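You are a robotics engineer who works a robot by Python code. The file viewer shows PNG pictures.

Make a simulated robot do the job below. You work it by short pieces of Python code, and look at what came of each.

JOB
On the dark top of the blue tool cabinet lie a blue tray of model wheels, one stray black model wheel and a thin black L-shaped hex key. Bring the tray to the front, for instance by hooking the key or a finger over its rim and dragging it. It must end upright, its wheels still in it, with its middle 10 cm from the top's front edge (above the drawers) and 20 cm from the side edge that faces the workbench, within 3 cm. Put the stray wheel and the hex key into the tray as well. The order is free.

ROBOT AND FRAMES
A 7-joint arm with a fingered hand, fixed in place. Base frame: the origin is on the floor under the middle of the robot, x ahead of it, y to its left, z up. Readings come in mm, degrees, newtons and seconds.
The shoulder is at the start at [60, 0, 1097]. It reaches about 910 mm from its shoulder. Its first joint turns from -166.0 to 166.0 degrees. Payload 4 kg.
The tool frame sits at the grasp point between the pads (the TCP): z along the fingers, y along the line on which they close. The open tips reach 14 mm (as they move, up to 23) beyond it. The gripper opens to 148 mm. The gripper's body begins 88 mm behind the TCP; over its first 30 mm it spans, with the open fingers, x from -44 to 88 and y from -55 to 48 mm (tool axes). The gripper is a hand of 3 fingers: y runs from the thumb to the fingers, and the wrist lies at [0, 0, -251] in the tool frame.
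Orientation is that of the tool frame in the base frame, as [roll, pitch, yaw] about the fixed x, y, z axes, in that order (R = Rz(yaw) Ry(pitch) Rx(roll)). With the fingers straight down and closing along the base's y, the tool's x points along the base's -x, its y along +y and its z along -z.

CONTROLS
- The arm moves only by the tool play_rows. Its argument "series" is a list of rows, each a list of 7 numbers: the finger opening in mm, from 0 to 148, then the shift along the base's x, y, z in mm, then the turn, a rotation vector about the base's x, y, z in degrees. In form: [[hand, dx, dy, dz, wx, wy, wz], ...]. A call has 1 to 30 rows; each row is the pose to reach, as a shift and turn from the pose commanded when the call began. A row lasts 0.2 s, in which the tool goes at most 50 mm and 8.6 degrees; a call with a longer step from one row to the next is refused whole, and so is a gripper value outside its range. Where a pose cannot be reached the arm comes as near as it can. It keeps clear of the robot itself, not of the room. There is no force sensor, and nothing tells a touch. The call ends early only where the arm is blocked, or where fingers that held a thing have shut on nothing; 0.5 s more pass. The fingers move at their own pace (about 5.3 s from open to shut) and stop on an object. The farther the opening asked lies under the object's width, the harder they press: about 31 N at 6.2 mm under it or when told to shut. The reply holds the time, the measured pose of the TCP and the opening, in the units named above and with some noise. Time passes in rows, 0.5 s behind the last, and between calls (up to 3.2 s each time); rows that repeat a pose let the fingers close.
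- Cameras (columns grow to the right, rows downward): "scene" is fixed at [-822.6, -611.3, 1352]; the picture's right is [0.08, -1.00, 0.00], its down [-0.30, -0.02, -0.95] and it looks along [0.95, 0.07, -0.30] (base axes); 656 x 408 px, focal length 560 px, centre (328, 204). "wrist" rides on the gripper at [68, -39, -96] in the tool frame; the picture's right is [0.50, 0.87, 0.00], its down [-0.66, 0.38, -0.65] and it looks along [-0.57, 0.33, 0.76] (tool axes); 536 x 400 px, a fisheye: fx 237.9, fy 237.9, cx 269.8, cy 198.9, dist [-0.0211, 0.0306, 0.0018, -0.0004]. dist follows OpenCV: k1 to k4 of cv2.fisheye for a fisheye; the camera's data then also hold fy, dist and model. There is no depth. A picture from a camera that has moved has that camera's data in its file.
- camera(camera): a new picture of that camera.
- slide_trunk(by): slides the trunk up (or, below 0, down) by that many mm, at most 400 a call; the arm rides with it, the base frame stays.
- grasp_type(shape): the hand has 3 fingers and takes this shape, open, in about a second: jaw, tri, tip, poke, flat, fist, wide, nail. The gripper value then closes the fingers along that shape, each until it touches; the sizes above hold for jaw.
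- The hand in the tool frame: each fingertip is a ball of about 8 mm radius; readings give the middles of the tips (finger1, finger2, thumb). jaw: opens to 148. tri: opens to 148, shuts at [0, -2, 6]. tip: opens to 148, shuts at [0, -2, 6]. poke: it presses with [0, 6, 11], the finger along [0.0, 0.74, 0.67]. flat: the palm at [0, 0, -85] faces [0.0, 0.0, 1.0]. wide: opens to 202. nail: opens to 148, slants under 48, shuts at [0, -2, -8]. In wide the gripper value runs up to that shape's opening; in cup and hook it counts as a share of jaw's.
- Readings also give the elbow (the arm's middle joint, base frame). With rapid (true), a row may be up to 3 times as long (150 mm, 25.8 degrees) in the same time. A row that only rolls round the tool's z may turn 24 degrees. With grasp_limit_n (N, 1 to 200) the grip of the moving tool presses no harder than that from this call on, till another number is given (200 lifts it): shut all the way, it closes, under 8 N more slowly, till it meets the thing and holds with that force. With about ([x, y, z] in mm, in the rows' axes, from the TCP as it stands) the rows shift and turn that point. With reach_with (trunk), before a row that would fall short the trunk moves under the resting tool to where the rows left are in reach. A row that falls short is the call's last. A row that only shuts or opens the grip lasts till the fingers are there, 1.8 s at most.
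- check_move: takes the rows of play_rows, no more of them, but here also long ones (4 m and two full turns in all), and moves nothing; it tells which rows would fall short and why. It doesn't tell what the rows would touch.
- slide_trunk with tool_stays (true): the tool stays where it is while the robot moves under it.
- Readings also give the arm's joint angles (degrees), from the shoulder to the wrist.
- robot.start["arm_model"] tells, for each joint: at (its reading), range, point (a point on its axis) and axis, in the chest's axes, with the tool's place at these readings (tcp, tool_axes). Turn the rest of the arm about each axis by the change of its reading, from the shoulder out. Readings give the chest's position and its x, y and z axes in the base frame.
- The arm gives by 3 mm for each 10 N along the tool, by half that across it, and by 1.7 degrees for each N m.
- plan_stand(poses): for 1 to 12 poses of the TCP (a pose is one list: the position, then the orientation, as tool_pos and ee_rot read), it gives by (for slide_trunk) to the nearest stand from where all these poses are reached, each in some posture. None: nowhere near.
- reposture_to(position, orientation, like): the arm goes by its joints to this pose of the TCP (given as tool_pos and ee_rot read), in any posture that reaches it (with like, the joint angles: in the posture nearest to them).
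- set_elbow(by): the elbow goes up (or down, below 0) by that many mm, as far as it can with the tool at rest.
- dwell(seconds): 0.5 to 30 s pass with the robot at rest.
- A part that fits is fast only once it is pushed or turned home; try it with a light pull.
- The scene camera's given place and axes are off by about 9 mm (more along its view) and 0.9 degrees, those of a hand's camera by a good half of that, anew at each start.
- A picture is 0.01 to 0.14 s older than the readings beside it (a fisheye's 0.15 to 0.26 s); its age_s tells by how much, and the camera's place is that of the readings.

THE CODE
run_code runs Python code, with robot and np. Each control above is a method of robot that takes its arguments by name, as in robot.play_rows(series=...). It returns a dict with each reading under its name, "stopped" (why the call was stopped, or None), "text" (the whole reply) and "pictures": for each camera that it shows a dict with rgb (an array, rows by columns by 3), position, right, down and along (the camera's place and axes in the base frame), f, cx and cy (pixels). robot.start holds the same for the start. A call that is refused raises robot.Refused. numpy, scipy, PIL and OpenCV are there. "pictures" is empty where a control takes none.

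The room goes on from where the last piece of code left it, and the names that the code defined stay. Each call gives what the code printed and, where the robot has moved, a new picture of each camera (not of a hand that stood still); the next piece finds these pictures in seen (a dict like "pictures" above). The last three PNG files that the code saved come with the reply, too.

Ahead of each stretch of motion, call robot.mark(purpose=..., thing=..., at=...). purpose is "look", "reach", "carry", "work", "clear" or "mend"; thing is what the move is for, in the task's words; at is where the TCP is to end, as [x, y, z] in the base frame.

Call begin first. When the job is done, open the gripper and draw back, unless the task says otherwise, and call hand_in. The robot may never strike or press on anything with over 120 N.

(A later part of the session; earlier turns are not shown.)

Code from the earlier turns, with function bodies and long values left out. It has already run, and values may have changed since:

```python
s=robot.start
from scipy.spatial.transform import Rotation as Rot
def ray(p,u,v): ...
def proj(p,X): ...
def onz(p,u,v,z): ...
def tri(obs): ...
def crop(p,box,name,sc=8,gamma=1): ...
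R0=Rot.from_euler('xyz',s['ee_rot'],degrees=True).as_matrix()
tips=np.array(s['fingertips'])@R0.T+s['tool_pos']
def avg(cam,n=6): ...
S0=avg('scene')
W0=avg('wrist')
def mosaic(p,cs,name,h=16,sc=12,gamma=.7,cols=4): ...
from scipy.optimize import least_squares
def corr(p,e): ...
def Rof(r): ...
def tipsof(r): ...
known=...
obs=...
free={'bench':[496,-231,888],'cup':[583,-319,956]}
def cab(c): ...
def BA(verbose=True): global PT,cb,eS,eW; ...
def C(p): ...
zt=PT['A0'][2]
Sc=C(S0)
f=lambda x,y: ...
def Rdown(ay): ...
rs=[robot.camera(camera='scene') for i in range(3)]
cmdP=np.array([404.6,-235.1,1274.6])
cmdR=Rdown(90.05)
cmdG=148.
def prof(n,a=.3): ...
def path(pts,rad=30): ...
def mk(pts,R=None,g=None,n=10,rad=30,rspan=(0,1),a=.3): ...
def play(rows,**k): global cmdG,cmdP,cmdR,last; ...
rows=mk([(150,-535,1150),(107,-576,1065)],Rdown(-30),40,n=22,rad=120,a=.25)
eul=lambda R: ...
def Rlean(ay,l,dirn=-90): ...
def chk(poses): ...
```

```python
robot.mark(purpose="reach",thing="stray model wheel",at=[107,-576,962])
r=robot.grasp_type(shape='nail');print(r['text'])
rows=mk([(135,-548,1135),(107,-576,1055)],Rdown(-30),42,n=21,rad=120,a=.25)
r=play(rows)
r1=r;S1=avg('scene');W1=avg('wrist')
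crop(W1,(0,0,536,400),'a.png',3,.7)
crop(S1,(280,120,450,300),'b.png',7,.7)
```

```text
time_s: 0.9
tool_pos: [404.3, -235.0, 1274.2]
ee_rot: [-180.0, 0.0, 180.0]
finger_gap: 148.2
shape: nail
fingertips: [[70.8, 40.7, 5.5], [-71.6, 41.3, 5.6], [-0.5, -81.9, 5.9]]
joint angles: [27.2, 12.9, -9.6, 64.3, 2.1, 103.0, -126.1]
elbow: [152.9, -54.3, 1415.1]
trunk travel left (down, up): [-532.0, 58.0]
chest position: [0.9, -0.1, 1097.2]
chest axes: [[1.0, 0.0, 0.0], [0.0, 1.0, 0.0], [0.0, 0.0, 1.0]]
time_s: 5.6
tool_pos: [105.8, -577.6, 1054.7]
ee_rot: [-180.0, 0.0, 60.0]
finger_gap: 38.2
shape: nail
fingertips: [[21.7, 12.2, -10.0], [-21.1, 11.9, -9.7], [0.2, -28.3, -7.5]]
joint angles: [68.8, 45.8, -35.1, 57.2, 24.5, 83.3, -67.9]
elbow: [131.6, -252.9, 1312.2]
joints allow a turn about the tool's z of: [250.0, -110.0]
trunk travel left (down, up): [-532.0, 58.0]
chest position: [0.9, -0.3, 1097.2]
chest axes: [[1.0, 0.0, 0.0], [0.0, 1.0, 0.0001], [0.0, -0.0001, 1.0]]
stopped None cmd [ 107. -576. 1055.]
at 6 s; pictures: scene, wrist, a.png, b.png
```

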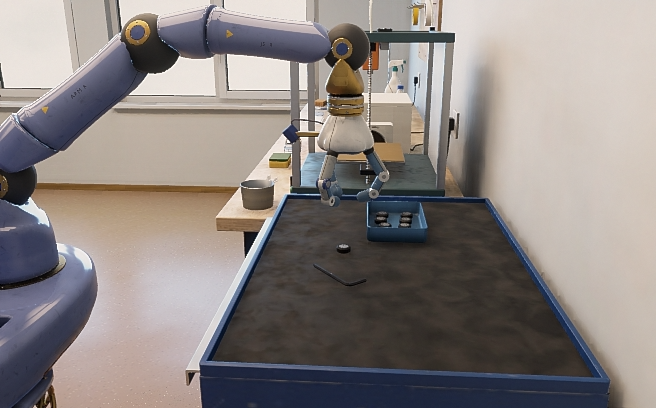

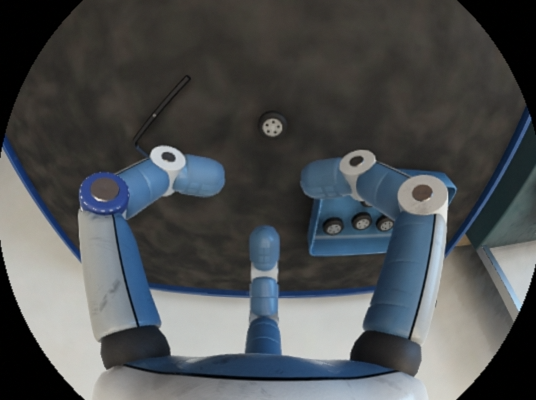

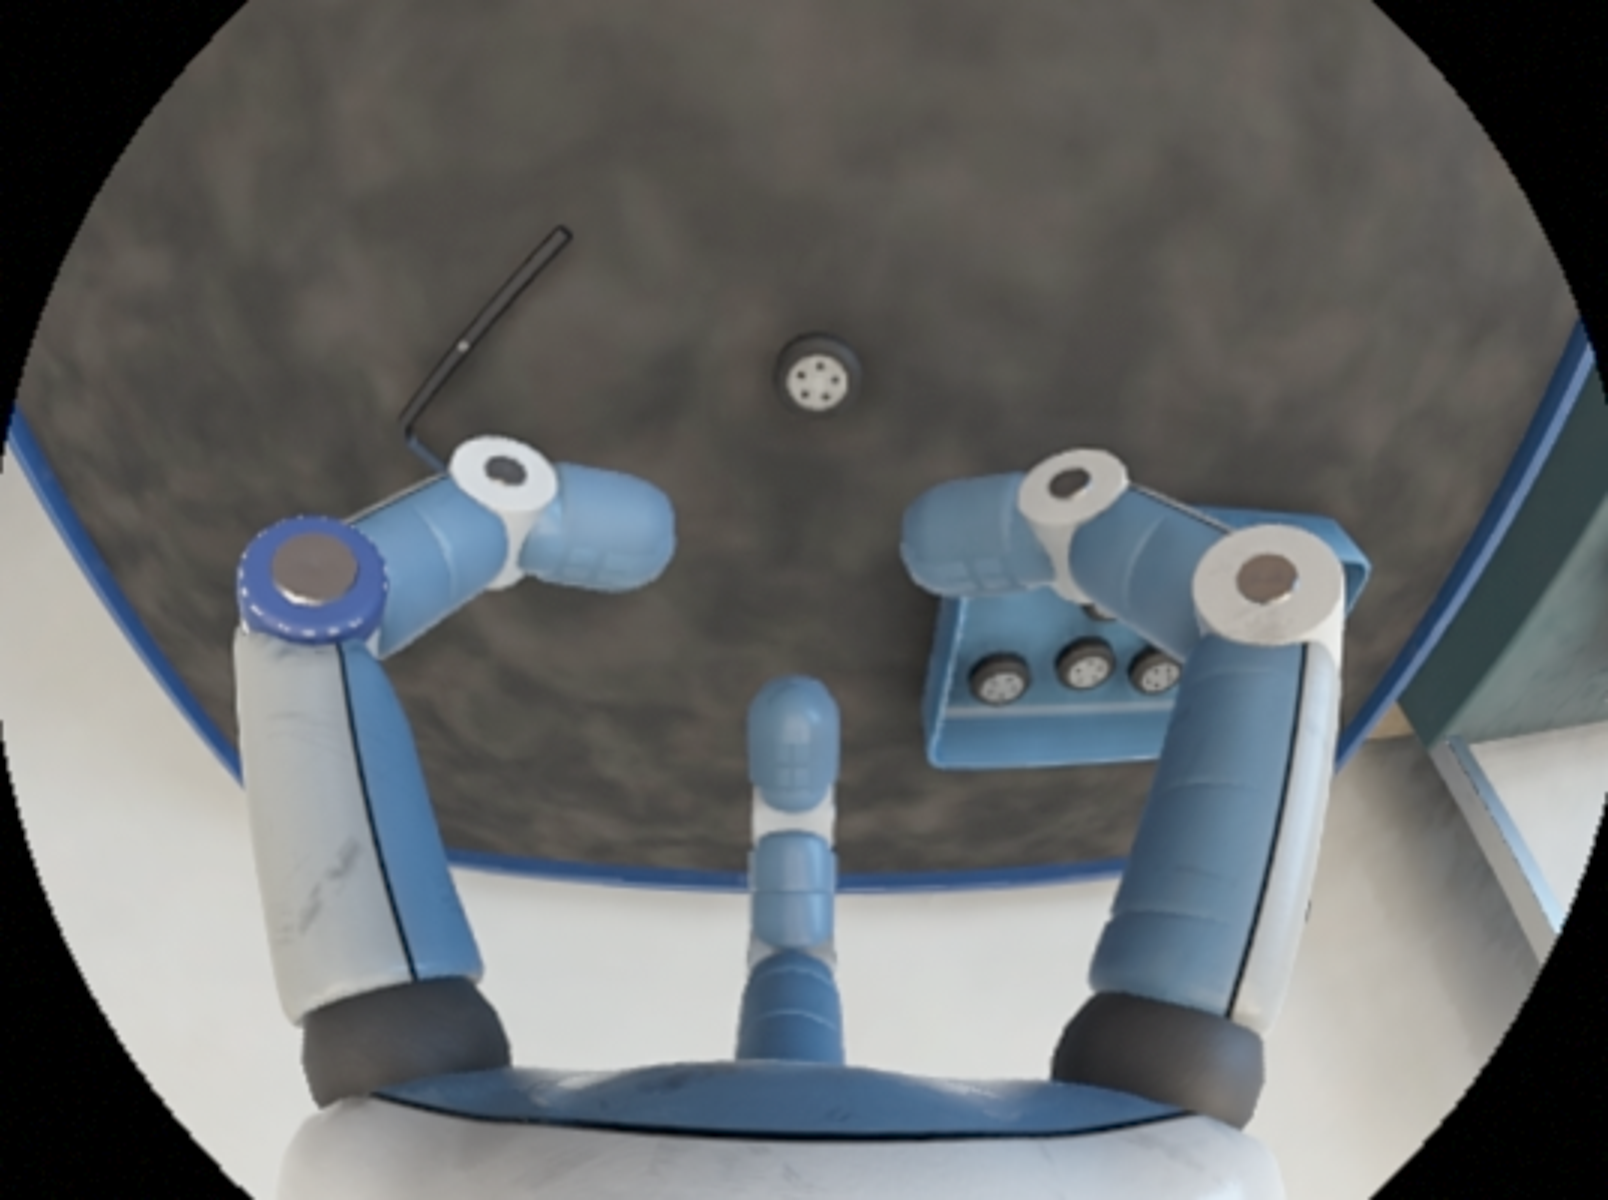

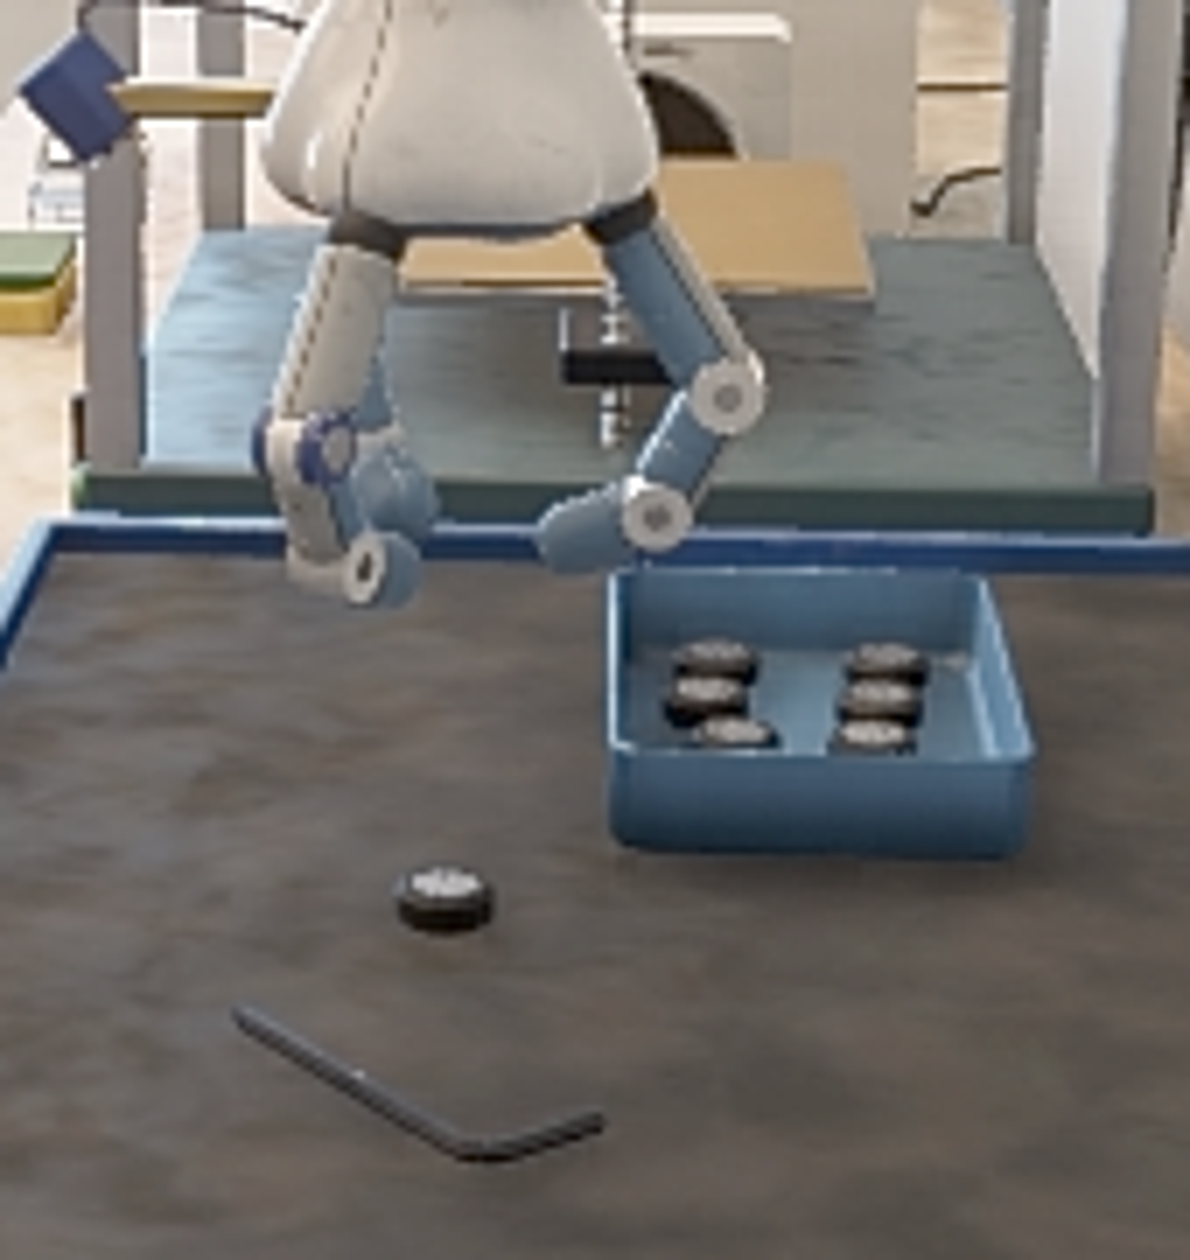

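```python
t1=tipsof(r1)
print(t1,proj(C(W1),t1),proj(C(S1),t1))
mosaic(W1,[(272.3,127.3),(188.3,77.3),(154.2,115.3),(333,228.3),(361.3,223),(385.3,225.3),(310,255),(455,188)]+[tuple(x) for x in proj(C(W1),t1)]+[(135,143)],'a.png')
mosaic(S1,[tuple(x) for x in proj(C(S1),t1)]+[f(480,617),f(152,815),f(345,917),f(1152,381),f(1163,317)],'b.png')
```

```text
[[ 127.2 -564.9 1064.7]
 [ 105.6 -601.8 1064.4]
 [  81.4 -563.3 1062.2]] [[316.  186.9]
 [269.4 237.8]
 [218.2 180.7]] [[338.  189.3]
 [358.9 193.4]
 [335.6 198.4]]
at 6 s; pictures: a.png, b.png
```

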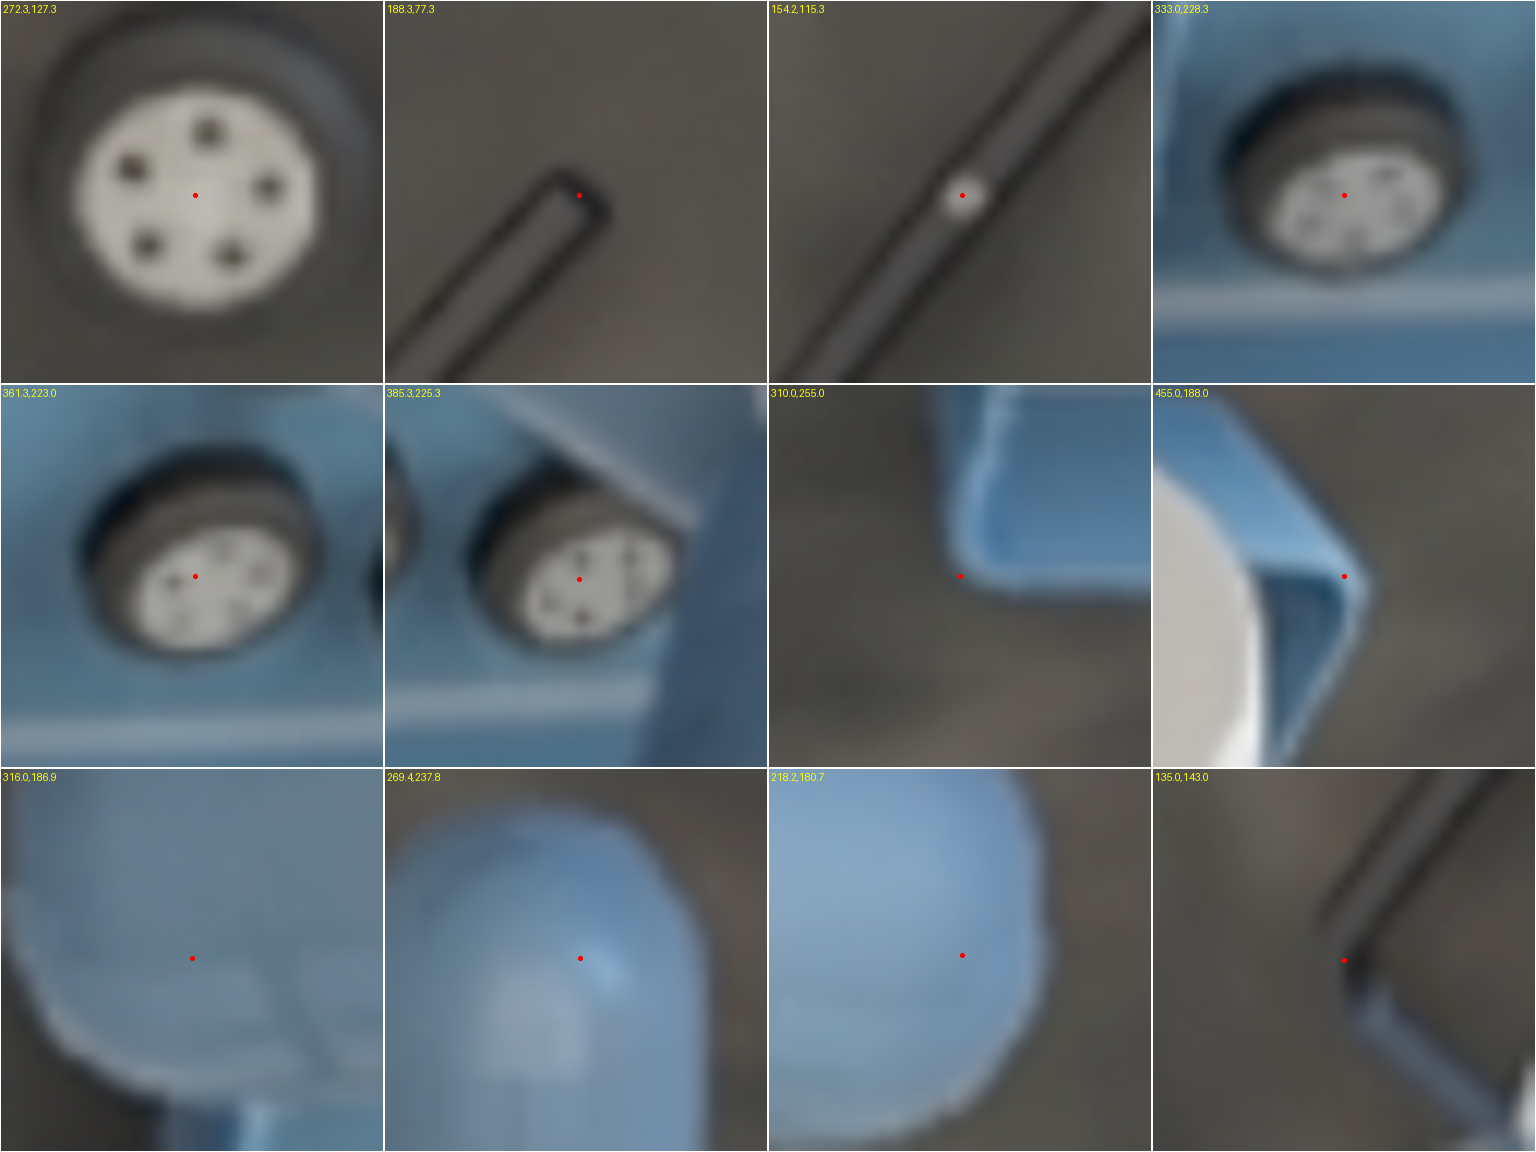

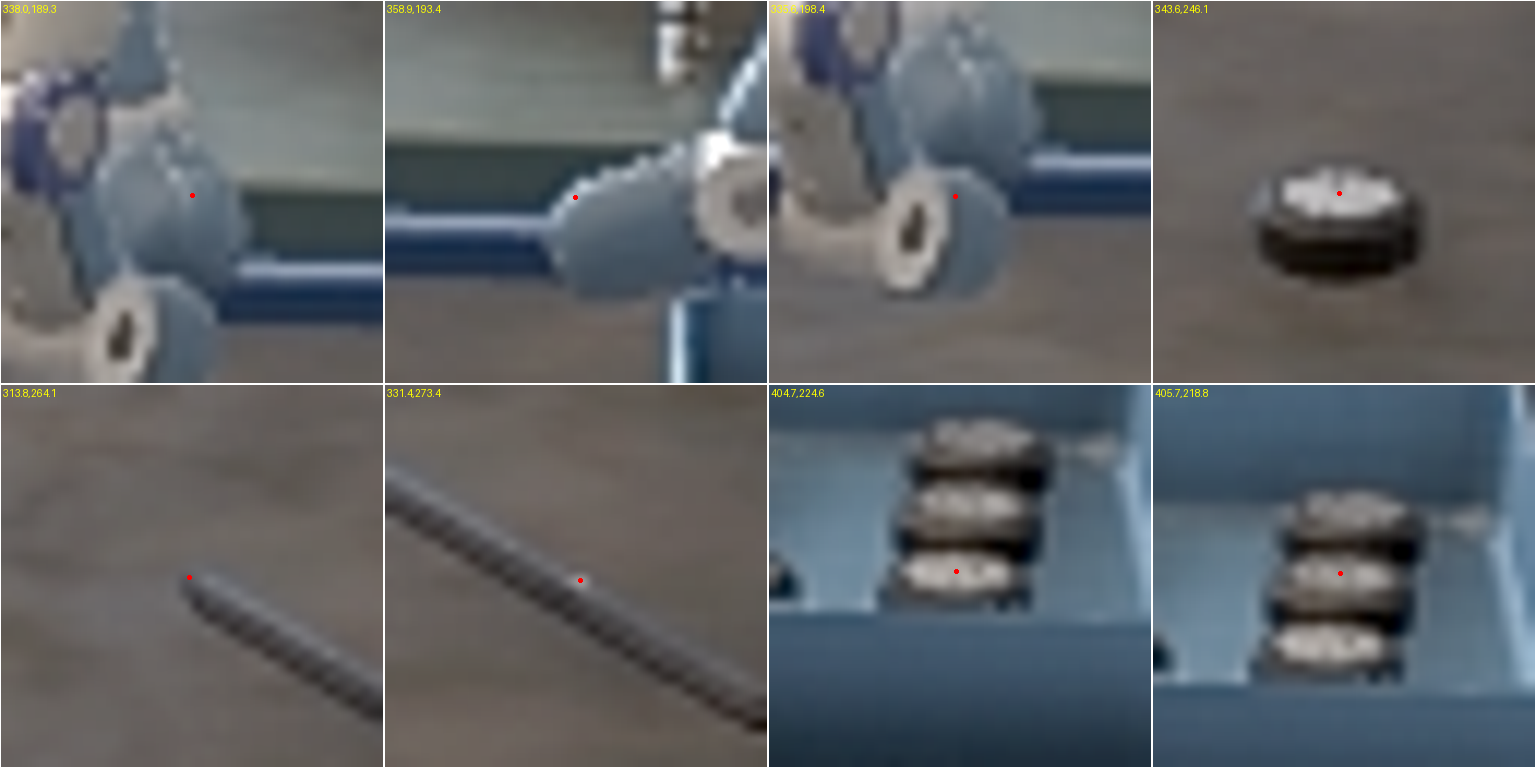

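```python
from scipy.ndimage import map_coordinates
def samp(p,uv):
    uv=np.atleast_2d(uv);return np.stack([map_coordinates(p['rgb'][...,k].astype(float),[uv[:,1]-.5,uv[:,0]-.5],order=1) for k in range(3)],-1)
mosaic(W1,[(20,165),(50,215),(72,245),(170,288),(230,292),(300,292),(360,290),(455,235),(480,195),(505,150),(520,120),(264.4,310)],'a.png')
mosaic(W0,[(100.8,189.2),(428.4,193.2),(115.2,133.6),(414.4,136.4),(264.8,268),(264,340),(163.1,32.3),(120,17)],'b.png')
```

```text
at 6 s; pictures: a.png, b.png
```

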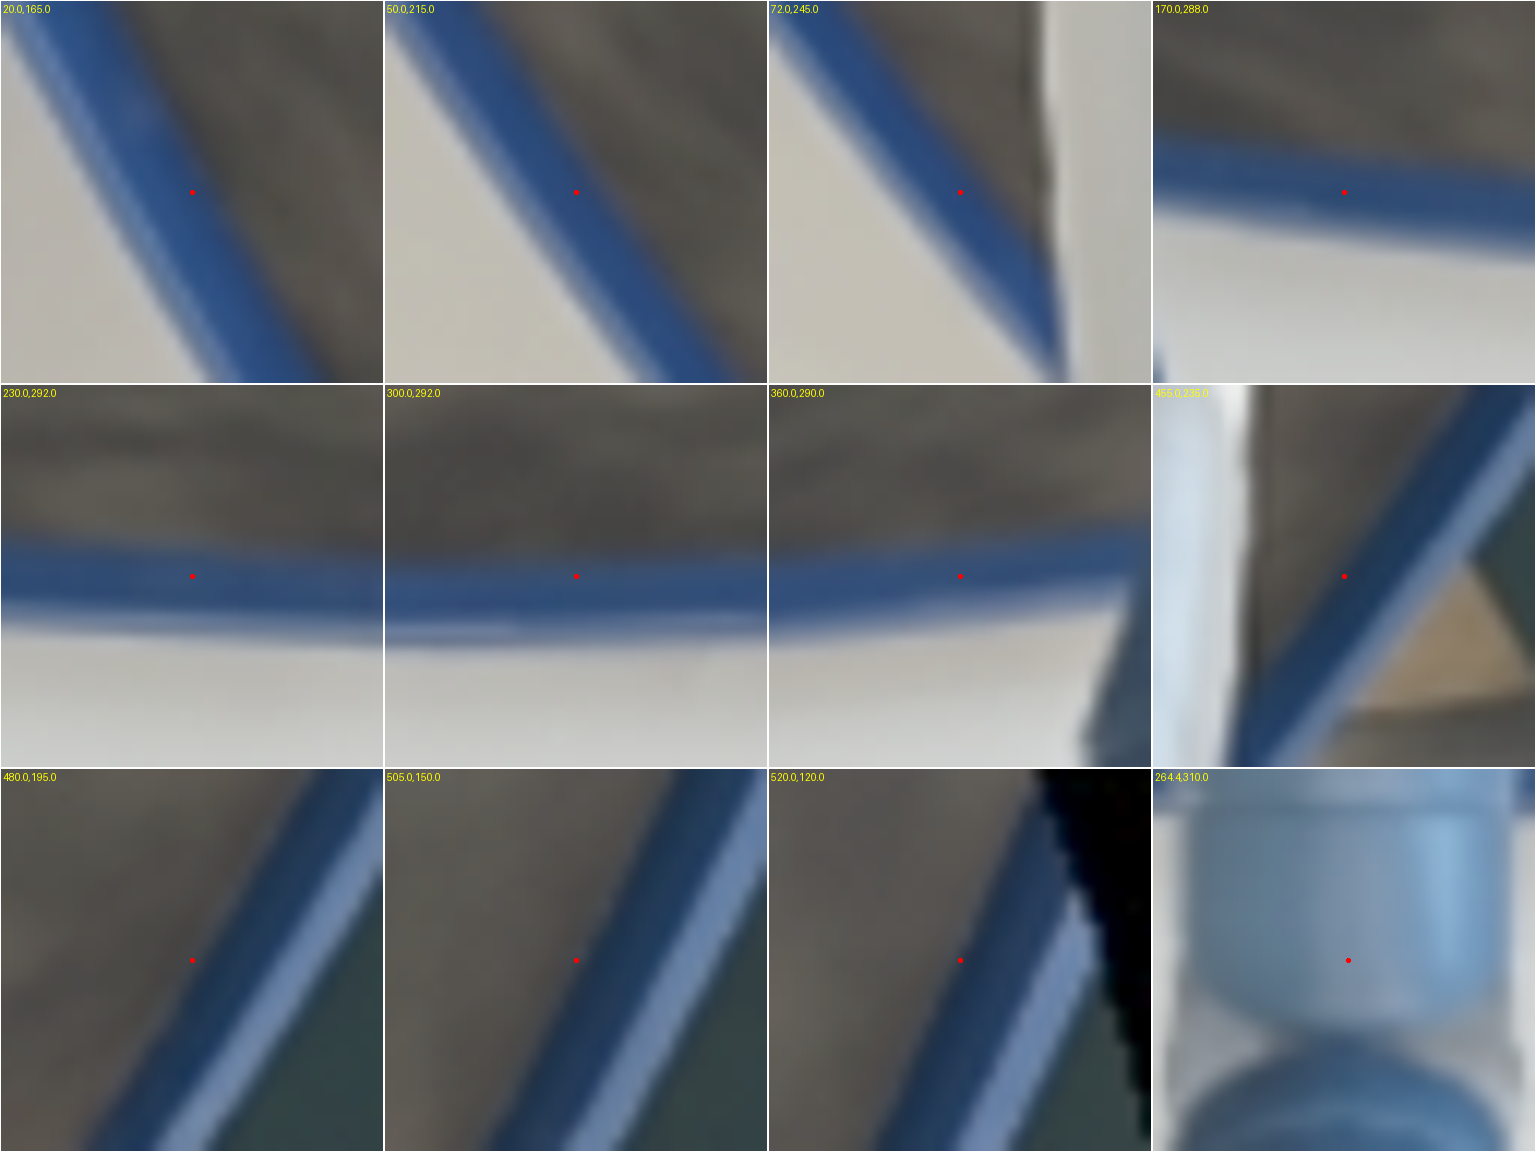

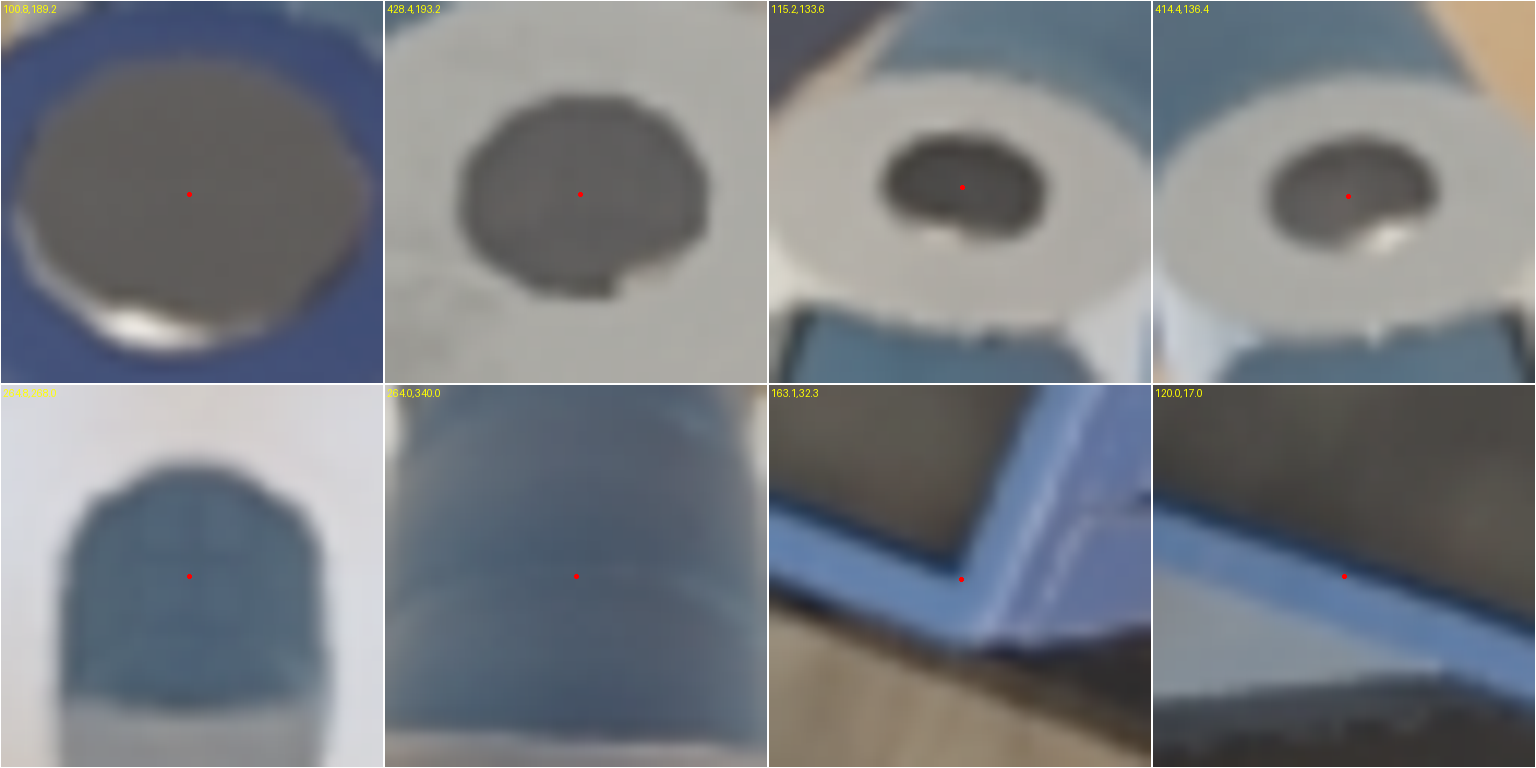

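```python
lines=[(W1,'C0','D0',21.8,165),(W1,'C0','D0',51.8,215),(W1,'C0','D0',73.8,245),
(W1,'B0','C0',170,284.8),(W1,'B0','C0',230,290.2),(W1,'B0','C0',300,291.0),(W1,'B0','C0',360,287),
(W1,'A0','B0',455.2,235),(W1,'A0','B0',480.8,195),(W1,'A0','B0',505.7,150),(W1,'A0','B0',520,120),
(W0,'A','B',120,17),(W0,'A','D',168.9,16.6),(S0,'B0','C0',594.2,377.5),(S0,'A0','D0',211.7,361)]
obs+=[(S0,'wheel',343.6,246.1,.4),(W1,'wheel',272.5,127.6,.4),(S0,'kend',313.9,263.9,.6),(W1,'kend',187.7,78.0,.6),
(S0,'kdot',331.4,273.5,.5),(W1,'kdot',154.2,115.4,.4),(S0,'w2',404.8,224.7,.4),(W1,'w2',362.9,223.9,.5),(S0,'w3',405.7,218.9,.4),(W1,'w3',386.9,225.6,.5)]
free.update(wheel=[107,-576,966],kend=[39,-530,960],kdot=[0,-570,960],w2=[220,-690,968],w3=[255,-694,968])
known=known[:3]+[(W0,tips[1],265.0,268.5,1.5),(S1,t1[1]+[0,-2,-1],361.4,197.2,1.2),
  (W1,t1[0]+[1.7,1,-1],318,181,3),(W1,t1[1]+[0,-2,-1],264.7,240.5,2),(W1,t1[2]+[-1.7,1,-1],207,179,3)]
def extra(a,b,P):
    r=[]
    for p,n1,n2,u,v in lines:
        q=corr(p,b if 'model' in p else a);o,d=ray(q,u,v);n=np.cross(P[n1]-o,P[n2]-o);r.append(n@d/np.linalg.norm(n)*p['f']/.6)
    q=corr(W0,b);T=np.array(s['tool_pos']);n=R0@np.array([.5,.866,0])
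    for u,v,dist in [(265,268,190),(264,340,130),(264.4,310,135)]:
        o,d=ray(q,u,v);r.append((o+d*dist-T)@n/.6)
    r.append((P['kend'][2]-P['kdot'][2])/.3);r.append((P['w2'][2]-P['w3'][2])/.2)
    r.append((P['kdot'][2]-P['A0'][2]-5)/.8);r.append((P['wheel'][2]-P['A0'][2]-9.5)/1);r.append((P['w2'][2]-P['wheel'][2]-2)/1)
    return r
def BA(verbose=True):
    global eS,eW,PT,cb
    names=list(free)
    def un(x):
        P=cab(x[12:19])
        for i,n in enumerate(names):P[n]=x[19+3*i:22+3*i]
        return x[:6],x[6:12],P
    def res(x):
        a,b,P=un(x);r=list(a/[8,8,12,.7,.7,.7])+list(b/[3,3,4,.5,.5,.5])
        for p,X,u,v,sg in known:
            r+=list((proj(corr(p,b if 'model' in p else a),X)[0]-[u,v])/sg)
        for p,n,u,v,sg in obs:
            r+=list((proj(corr(p,b if 'model' in p else a),P[n])[0]-[u,v])/sg)
        return np.array(r+extra(a,b,P))
    x0=np.r_[eS,eW,cb,np.concatenate([free[n] for n in names])]
    o=least_squares(res,x0,loss='soft_l1',f_scale=2); eS,eW,PT=un(o.x);cb=o.x[12:19]
    sd=np.sqrt(np.diag(np.linalg.inv(o.jac.T@o.jac)))
    with np.printoptions(precision=2):
        print('eS',eS,'eW',eW);print('cab',cb,'sd',sd[12:19],'zt',PT['A0'][2])
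    for i,n in enumerate(names):print(n,PT[n],sd[19+3*i:22+3*i])
    k=12+2*len(known);m=k+2*len(obs)
    if verbose:print(o.fun[12:k].reshape(-1,2).T);print(o.fun[k:m].reshape(-1,2).T);print(o.fun[m:])
BA()
zt=PT['A0'][2];Sc=C(S0);Wc=C(W1)
print('wheel dia',onz(Wc,258.2,125.5,zt+5),onz(Wc,287.2,125.5,zt+5))
print('w1',onz(Wc,334,229.2,PT['w2'][2]),[onz(Sc,*f(*q),PT['w2'][2]) for q in [(908,250),(888,312),(935,378),(1178,258),(1163,317),(1152,381)]])
print('tray corners',tri([(Wc,310,255.5),(Sc,*f(1402,425))]),tri([(Wc,456.5,187.5),(Sc,*f(742,123))]))
print('tray bottom',[onz(Sc,*f(*q),zt) for q in [(742,565),(1395,582)]])
for h in (28,30,32):print('tray top',[onz(Sc,*f(*q),zt+h) for q in [(738,412),(1408,427),(1325,130),(738,120)]])
```

```text
eS [ 5.13  5.49 20.56 -0.13  0.28  0.06] eW [ 2.52 -0.7  -2.08  0.04 -0.02 -0.37]
cab [ 410.42 -433.54  969.61    0.03  665.45  443.43   10.36] sd [1.56 1.01 1.79 0.17 3.62 2.71 0.86] zt 959.2499914109555
bench [ 501.6 -237.7  876.1] [3.2 2.  3.8]
cup [ 596.7 -326.1  940.1] [3.9 2.  3.8]
wheel [ 108.4 -575.8  969.9] [0.5 1.3 1.8]
kend [  40.4 -530.9  964.6] [0.9 1.2 1.8]
kdot [   3.6 -561.1  964.6] [1.  1.3 1.8]
w2 [ 215.1 -688.2  973.6] [1.3 2.  1.9]
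w3 [ 249.2 -692.1  973.6] [1.5 2.  1.9]
[[ 0.2 -0.4 -0.3  0.3 -0.7 -0.3  1.6  2.4]
 [-0.1  0.1  0.7  0.  -1.2  1.5 -0.6  0.1]]
[[ 0.2  0.  -0.7  0.9 -0.4  0.  -0.2 -0.3 -0.3  0.1  0.   0.1 -0.1  0.9
  -0.1 -0.3  0.1 -0.   0.2  0.3  0.1]
 [-1.2 -0.7  0.3  0.3 -0.1 -0.1  0.6  0.  -0.1 -0.   0.  -0.3 -0.1 -0.2
  -0.4  0.5  0.1  0.6  0.1  0.5 -0.3]]
[ 1.  -0.3 -0.3  0.8 -0.1 -0.2  0.3 -0.5  0.3  0.  -0.3 -0.3 -0.6  1.2
 -1.6 -0.6  1.1  1.  -0.  -0.2  0.4  1.1  1.7]
wheel dia [  96.3 -576.4  964.2] [ 120.9 -576.2  964.2]
w1 [ 180.8 -696.2  973.6] [array([ 285.2, -647.1,  973.6]), array([ 250. , -642.8,  973.6]), array([ 215.5, -650.4,  973.6]), array([ 284.3, -696.8,  973.6]), array([ 250.9, -692.1,  973.6]), array([ 216.8, -688.2,  973.6])]
tray corners (array([ 154.4, -724.7,  989.5]), [np.float64(0.05893683894501359), np.float64(0.05893683894493218)]) (array([ 306.4, -616.3,  991.5]), [np.float64(0.7754651712599648), np.float64(0.7754651712598647)])
tray bottom [array([ 160.4, -617.4,  959.2]), array([ 160.8, -725.8,  959.2])]
tray top [array([ 158.4, -616.1,  987.2]), array([ 159.4, -726.2,  987.2]), array([ 321.8, -726.1,  987.2]), array([ 319.8, -615. ,  987.2])]
tray top [array([ 152.9, -616.1,  989.2]), array([ 154. , -725.6,  989.2]), array([ 315.4, -725.5,  989.2]), array([ 313.4, -615. ,  989.2])]
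tray top [array([ 147.5, -616.1,  991.2]), array([ 148.5, -725. ,  991.2]), array([ 309. , -724.9,  991.2]), array([ 307.1, -615. ,  991.2])]
at 6 s; pictures: none, as the robot has not moved
```

```python
robot.mark(purpose="reach",thing="stray model wheel",at=[110,-577,960])
r2=play(mk([(111,-575.2,976)],n=7))
S2=avg('scene');W2=avg('wrist')
crop(W2,(0,0,536,400),'a.png',3,.7)
crop(S2,(290,180,440,295),'b.png',9,.7)
print(proj(C(W2),[PT[k] for k in ['wheel','kend','kdot','w2']]))
mosaic(W2,[tuple(x) for x in proj(C(W2),[PT[k] for k in ['wheel','kend','kdot','w2']])],'c.png')
```

```text
time_s: 7.4
tool_pos: [110.9, -575.8, 975.7]
ee_rot: [-180.0, 0.1, 60.1]
finger_gap: 39.8
shape: nail
fingertips: [[24.0, 13.6, -8.2], [-25.4, 13.3, -8.4], [0.7, -28.5, -8.5]]
joint angles: [66.4, 49.0, -35.1, 66.6, 27.2, 72.1, -70.2]
elbow: [150.4, -259.5, 1294.3]
joints allow a turn about the tool's z of: [260.0, -120.0]
trunk travel left (down, up): [-532.0, 58.0]
chest position: [0.9, -0.3, 1096.8]
chest axes: [[1.0, 0.0, 0.0], [0.0, 1.0, 0.0002], [0.0, -0.0002, 1.0]]
stopped None cmd [ 111.  -575.2  976. ]
[[263.6 188.7]
 [134.7 116.1]
 [102.  166.3]
 [376.5 284.7]]
at 7 s; pictures: scene, wrist, a.png, b.png, c.png
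```

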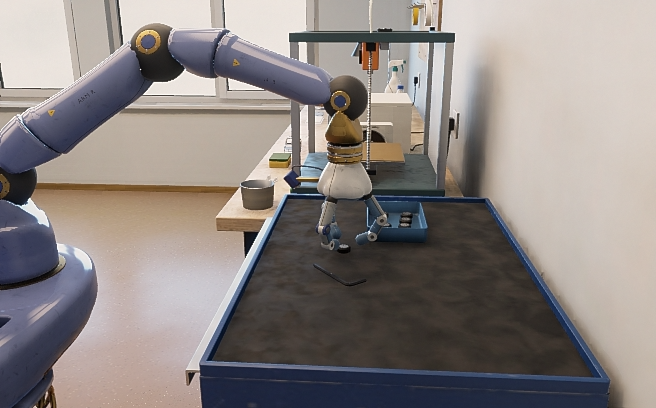

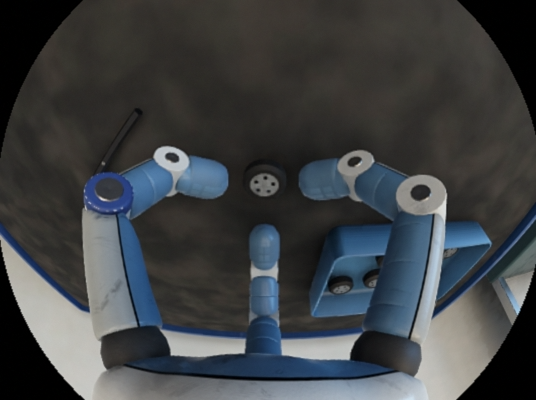

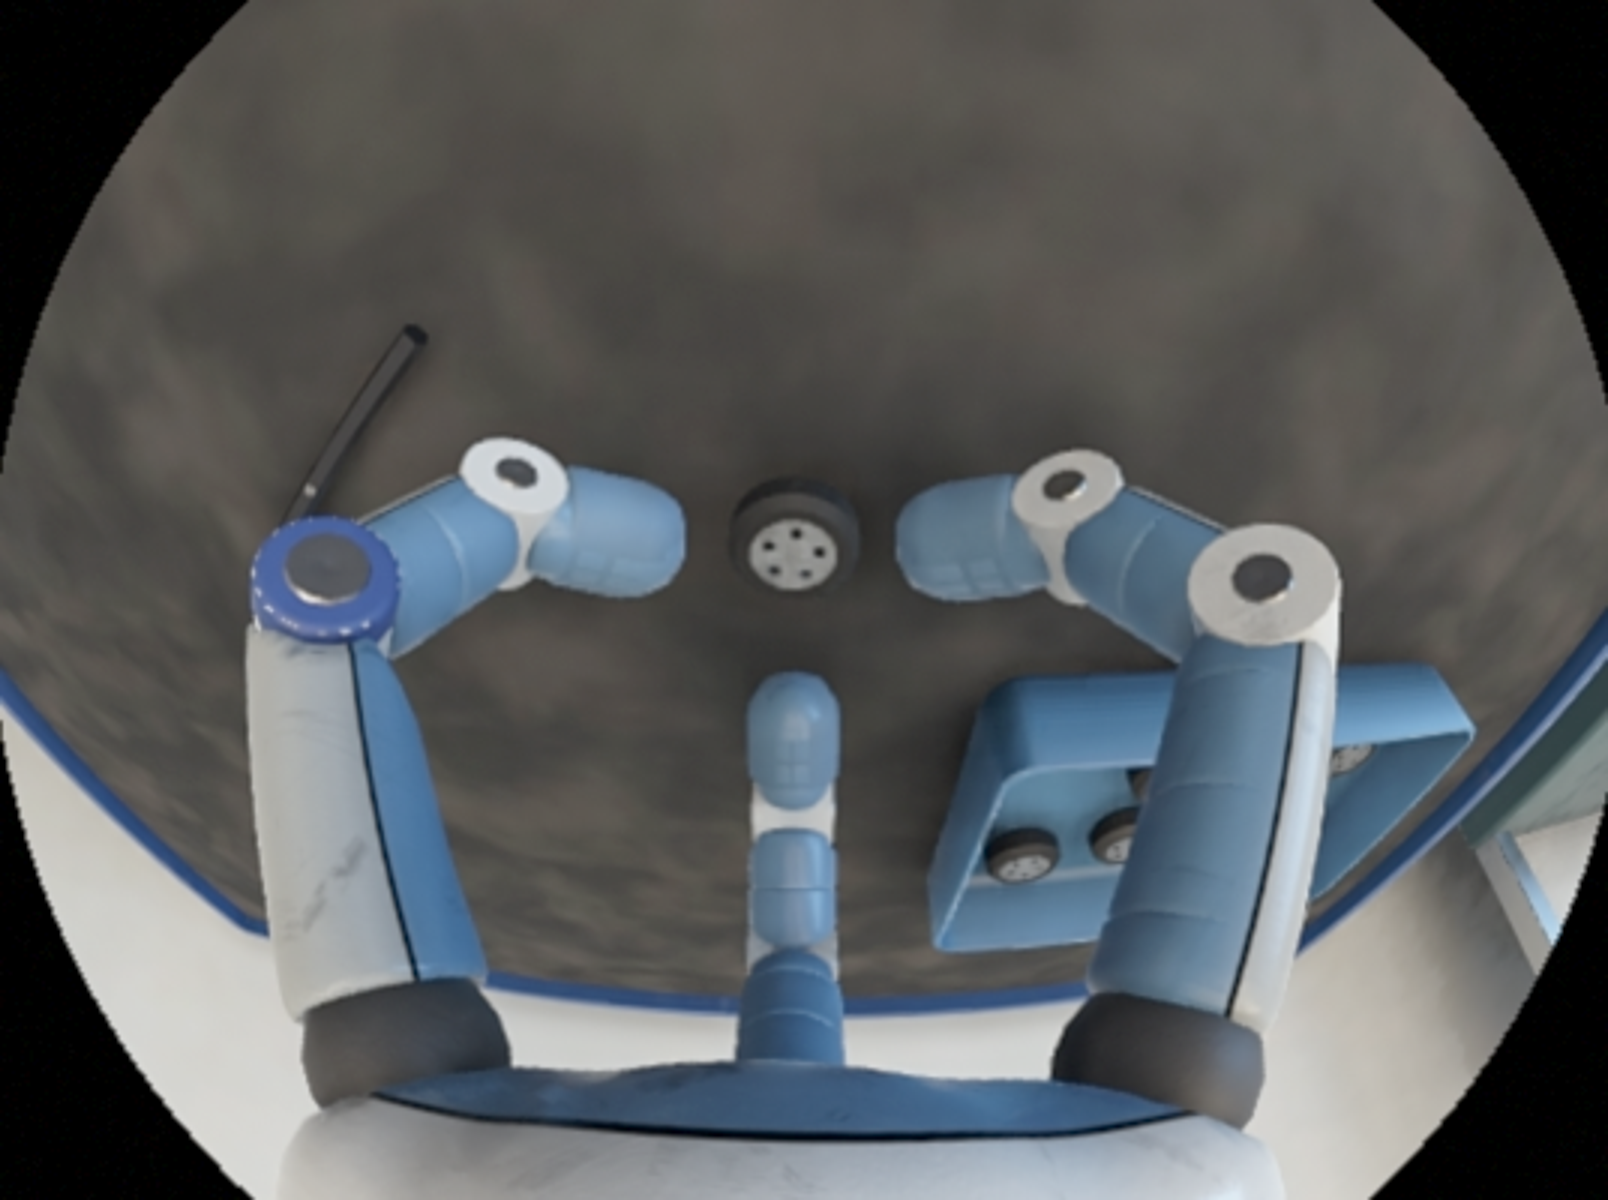

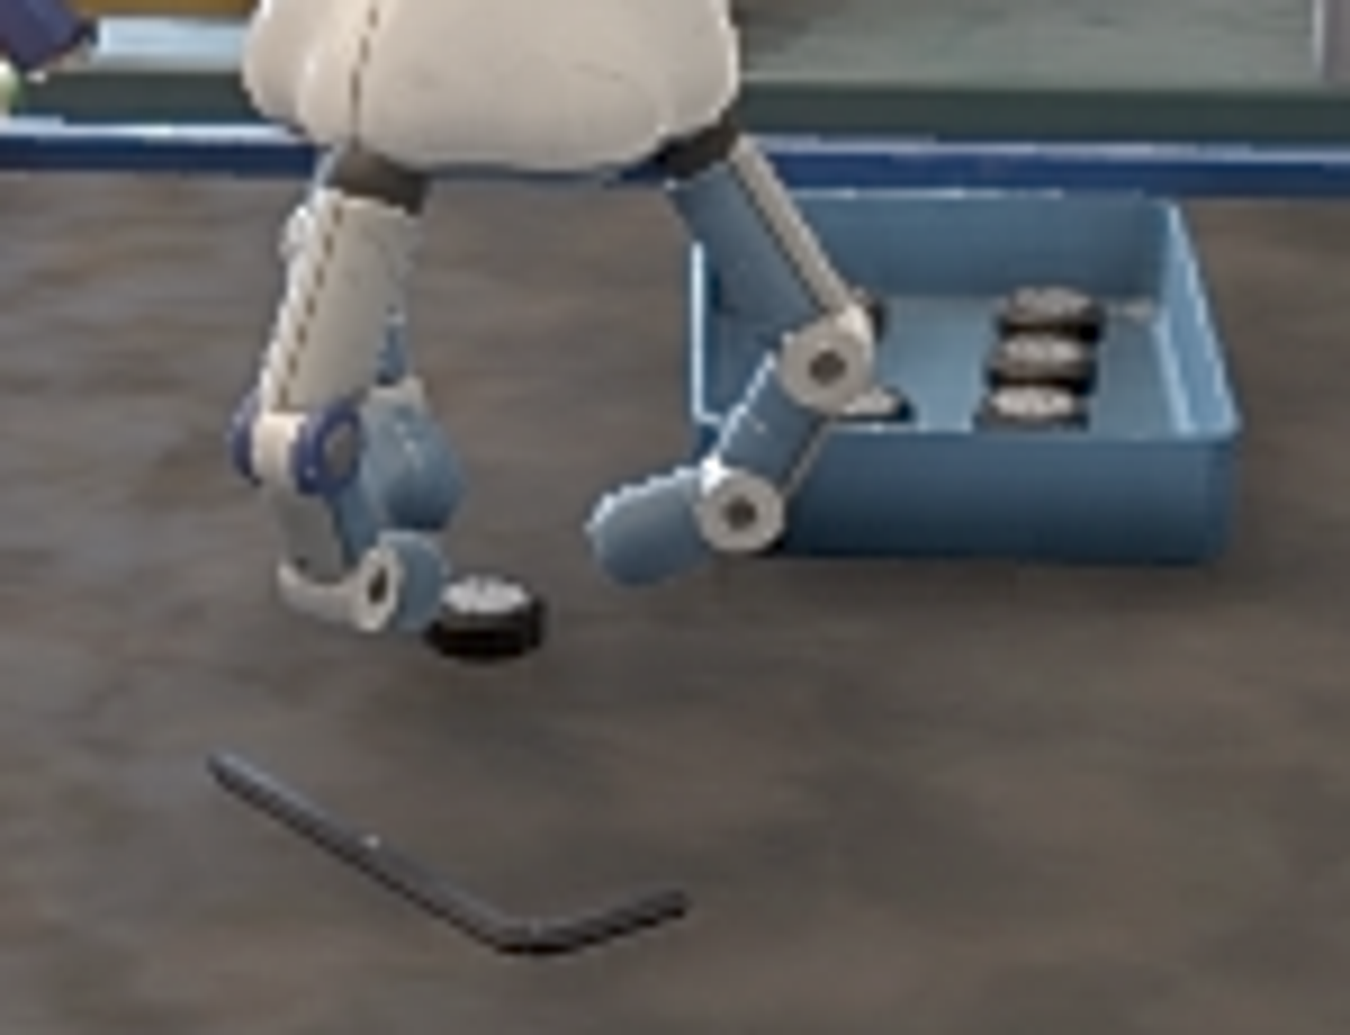

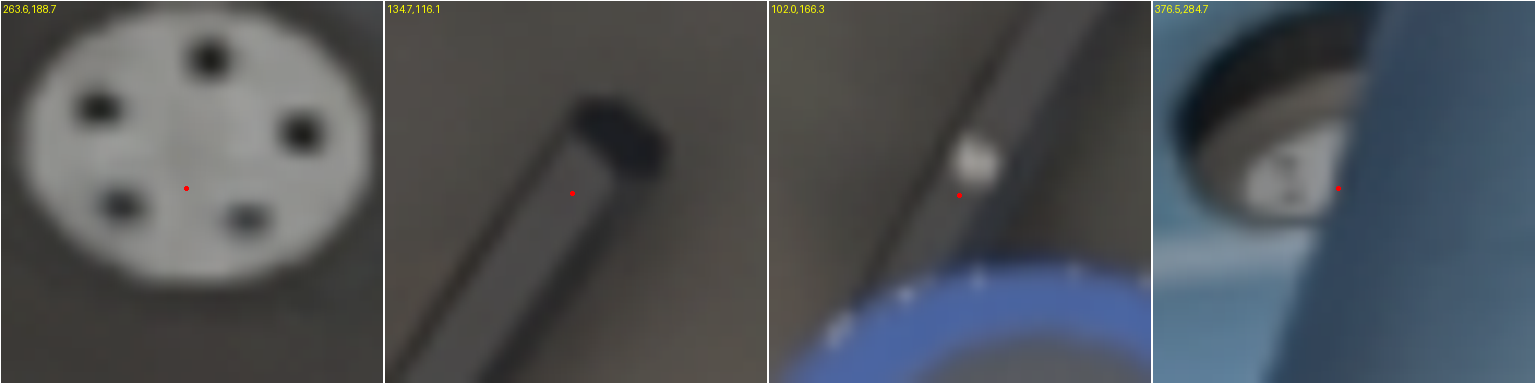

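```python
W2b=avg('wrist');print(W2['position'],W2b['position'],W2b['age_s'],robot.camera(camera='wrist')['text'])
mosaic(W2b,[(264.4,185.1),(136.4,112.9),(103.4,163.5),(377.3,283.5),(340.5,288.5),(84,305),(20,250),(50,280),(190,330),(310,332),(470,278),(515,228)],'c.png')
```

```text
[ 109.2 -496.2 1071.6] [ 109.2 -496.2 1071.6] 0.195 taken
at 7 s; pictures: c.png
```

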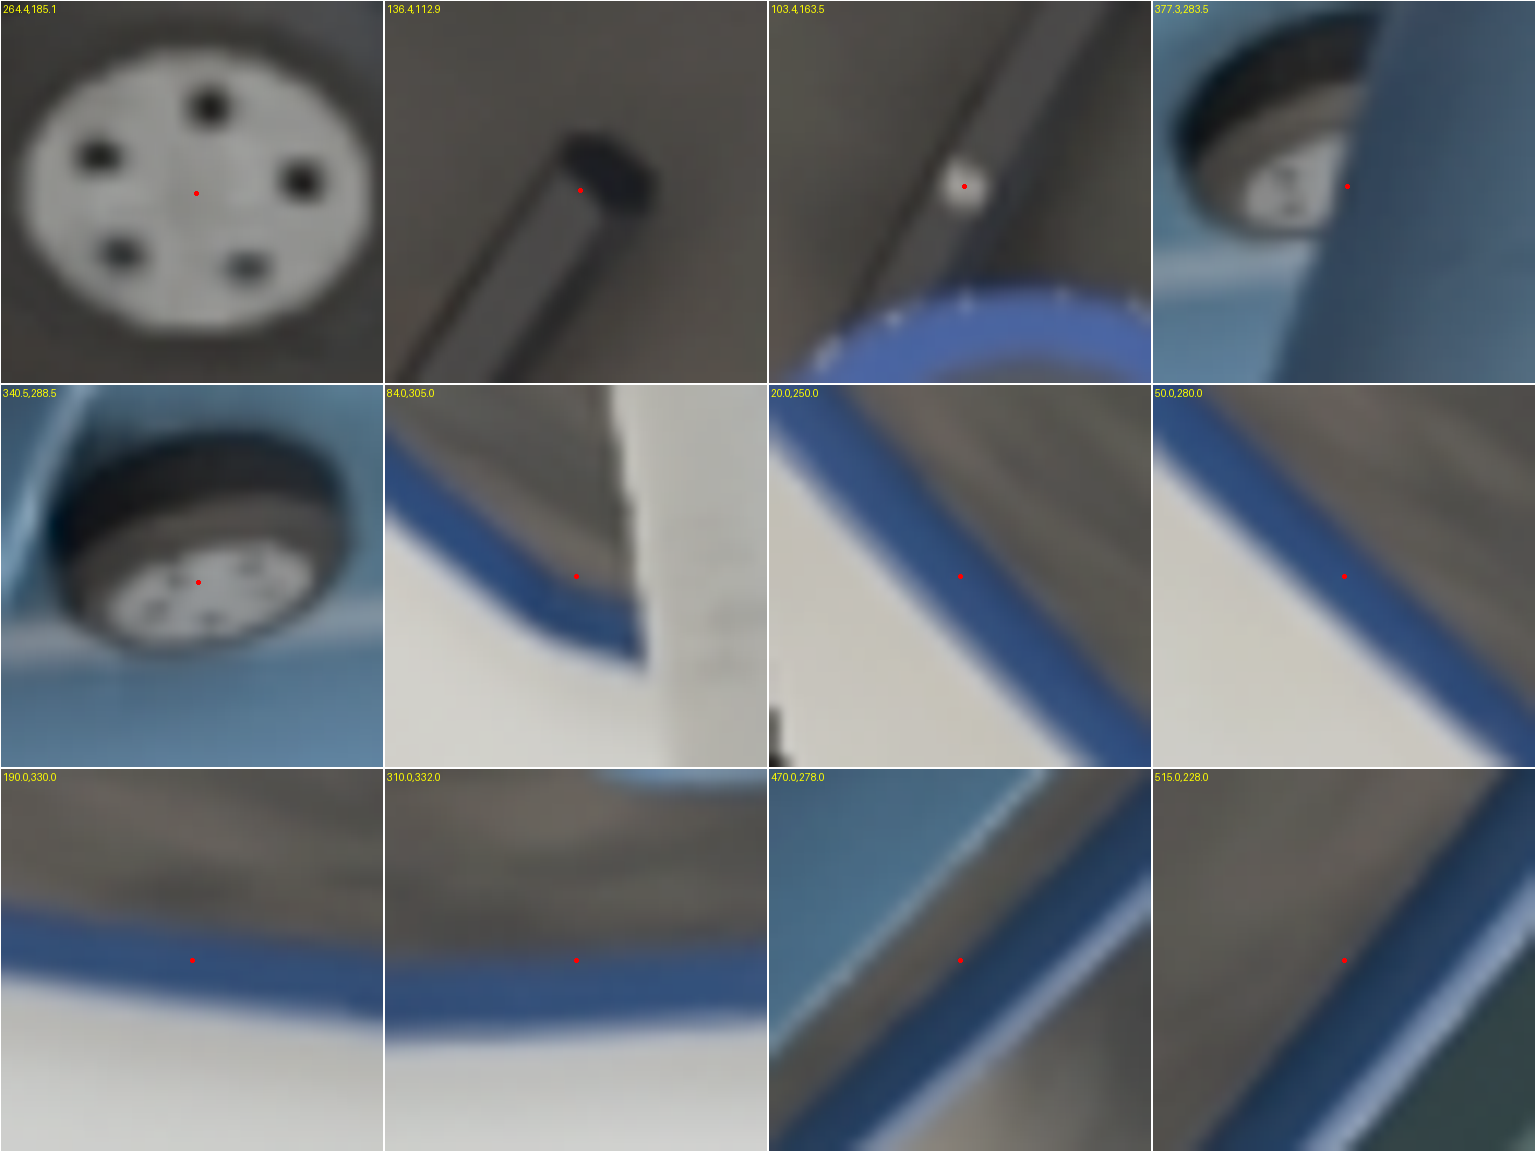

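```python
obs+=[(W2,'wheel',264.4,185.1,.4),(W2,'kend',136.5,112.9,.6),(W2,'kdot',103.4,163.4,.4),(W2,'w1',341.6,289.3,.5),(W1,'w1',334,229.2,.5)]
free['w1']=[180,-696,973]
lines+=[(W2,'C0','D0',23.6,250),(W2,'C0','D0',53.6,280),(W2,'B0','C0',190,327.4),(W2,'B0','C0',310,331.8),(W2,'A0','B0',470,278),(W2,'A0','B0',515.3,228)]
t2=tipsof(r2)
known+=[(S2,t2[1]+[0,-1,0],290+630/9,180+542/9,1.2),(W2,t2[0],316,183,3),(W2,t2[1],264.7,239,2),(W2,t2[2],211,181,3)]
BA();zt=PT['A0'][2]
print(tri([(C(W1),272.5,127.6),(C(W2),264.4,185.1)]),tri([(C(W1),154.2,115.4),(C(W2),103.4,163.4)]))
print(t2,t2.mean(0))
```

```text
eS [ 5.74  9.37  9.55 -0.07  0.36  0.07] eW [ 2.21  0.65 -1.26  0.24  0.08 -0.62]
cab [ 413.61 -435.13  966.27   -0.05  674.4   447.82   10.58] sd [1.29 0.88 1.42 0.15 2.41 2.11 0.86] zt 955.6908041562098
bench [ 502.9 -237.7  872.7] [3.1 2.  3.6]
cup [ 599.4 -326.5  937. ] [3.7 2.  3.6]
wheel [ 108.5 -578.2  965.6] [0.4 1.  1.3]
kend [  38.7 -532.4  960.5] [0.7 0.9 1.2]
kdot [   1.3 -563.5  960.5] [0.8 1.  1.2]
w2 [ 217.5 -692.4  969.4] [1.1 1.4 1.4]
w3 [ 252.3 -696.3  969.4] [1.3 1.4 1.4]
w1 [ 183.6 -702.8  967.6] [1.1 2.7 1.9]
[[ 0.8 -0.2 -0.6  0.1 -2.  -0.1  1.6  2.4 -0.7  0.8  0.6  1.8]
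 [-0.1  0.3  0.8 -0.3 -2.6  0.9 -1.3 -0.7 -3.1 -0.2  0.8 -0.2]]
[[ 0.6 -0.3 -0.4  0.9 -0.5  0.4 -0.5 -0.3 -0.2 -0.1 -0.1 -0.   0.9  0.5
   0.4 -0.   0.6  0.2  0.1  0.3  0.1 -0.5 -0.3 -0.4 -0.3  0.4]
 [-1.4 -0.7  0.5  0.3  0.9 -0.2  0.6  0.  -0.1  0.  -0.   0.1 -1.4  0.
  -1.5  1.  -1.1  0.5 -0.1  0.3 -0.3  1.   0.7  0.9  0.  -0.1]]
[ 0.3 -0.4 -0.1  0.  -0.5 -0.2  0.8 -1.4 -0.6 -0.9 -1.2  0.1 -1.   1.2
 -1.6 -0.4  0.2  0.6  0.9  0.6  0.6 -0.2  1.4  1.2 -0.1 -0.1 -0.2  0.4
  1.8]
(array([ 108.4, -579.8,  963. ]), [np.float64(0.15993405881631567), np.float64(0.15993405881635572)]) (array([  -0.1, -564.4,  958.7]), [np.float64(0.13669754139604873), np.float64(0.1366975413960155)])
[[ 134.7 -561.8  983.9]
 [ 109.8 -604.4  984.1]
 [  86.5 -561.   984.2]] [ 110.3 -575.7  984.1]
at 7 s; pictures: none, as the robot has not moved
```

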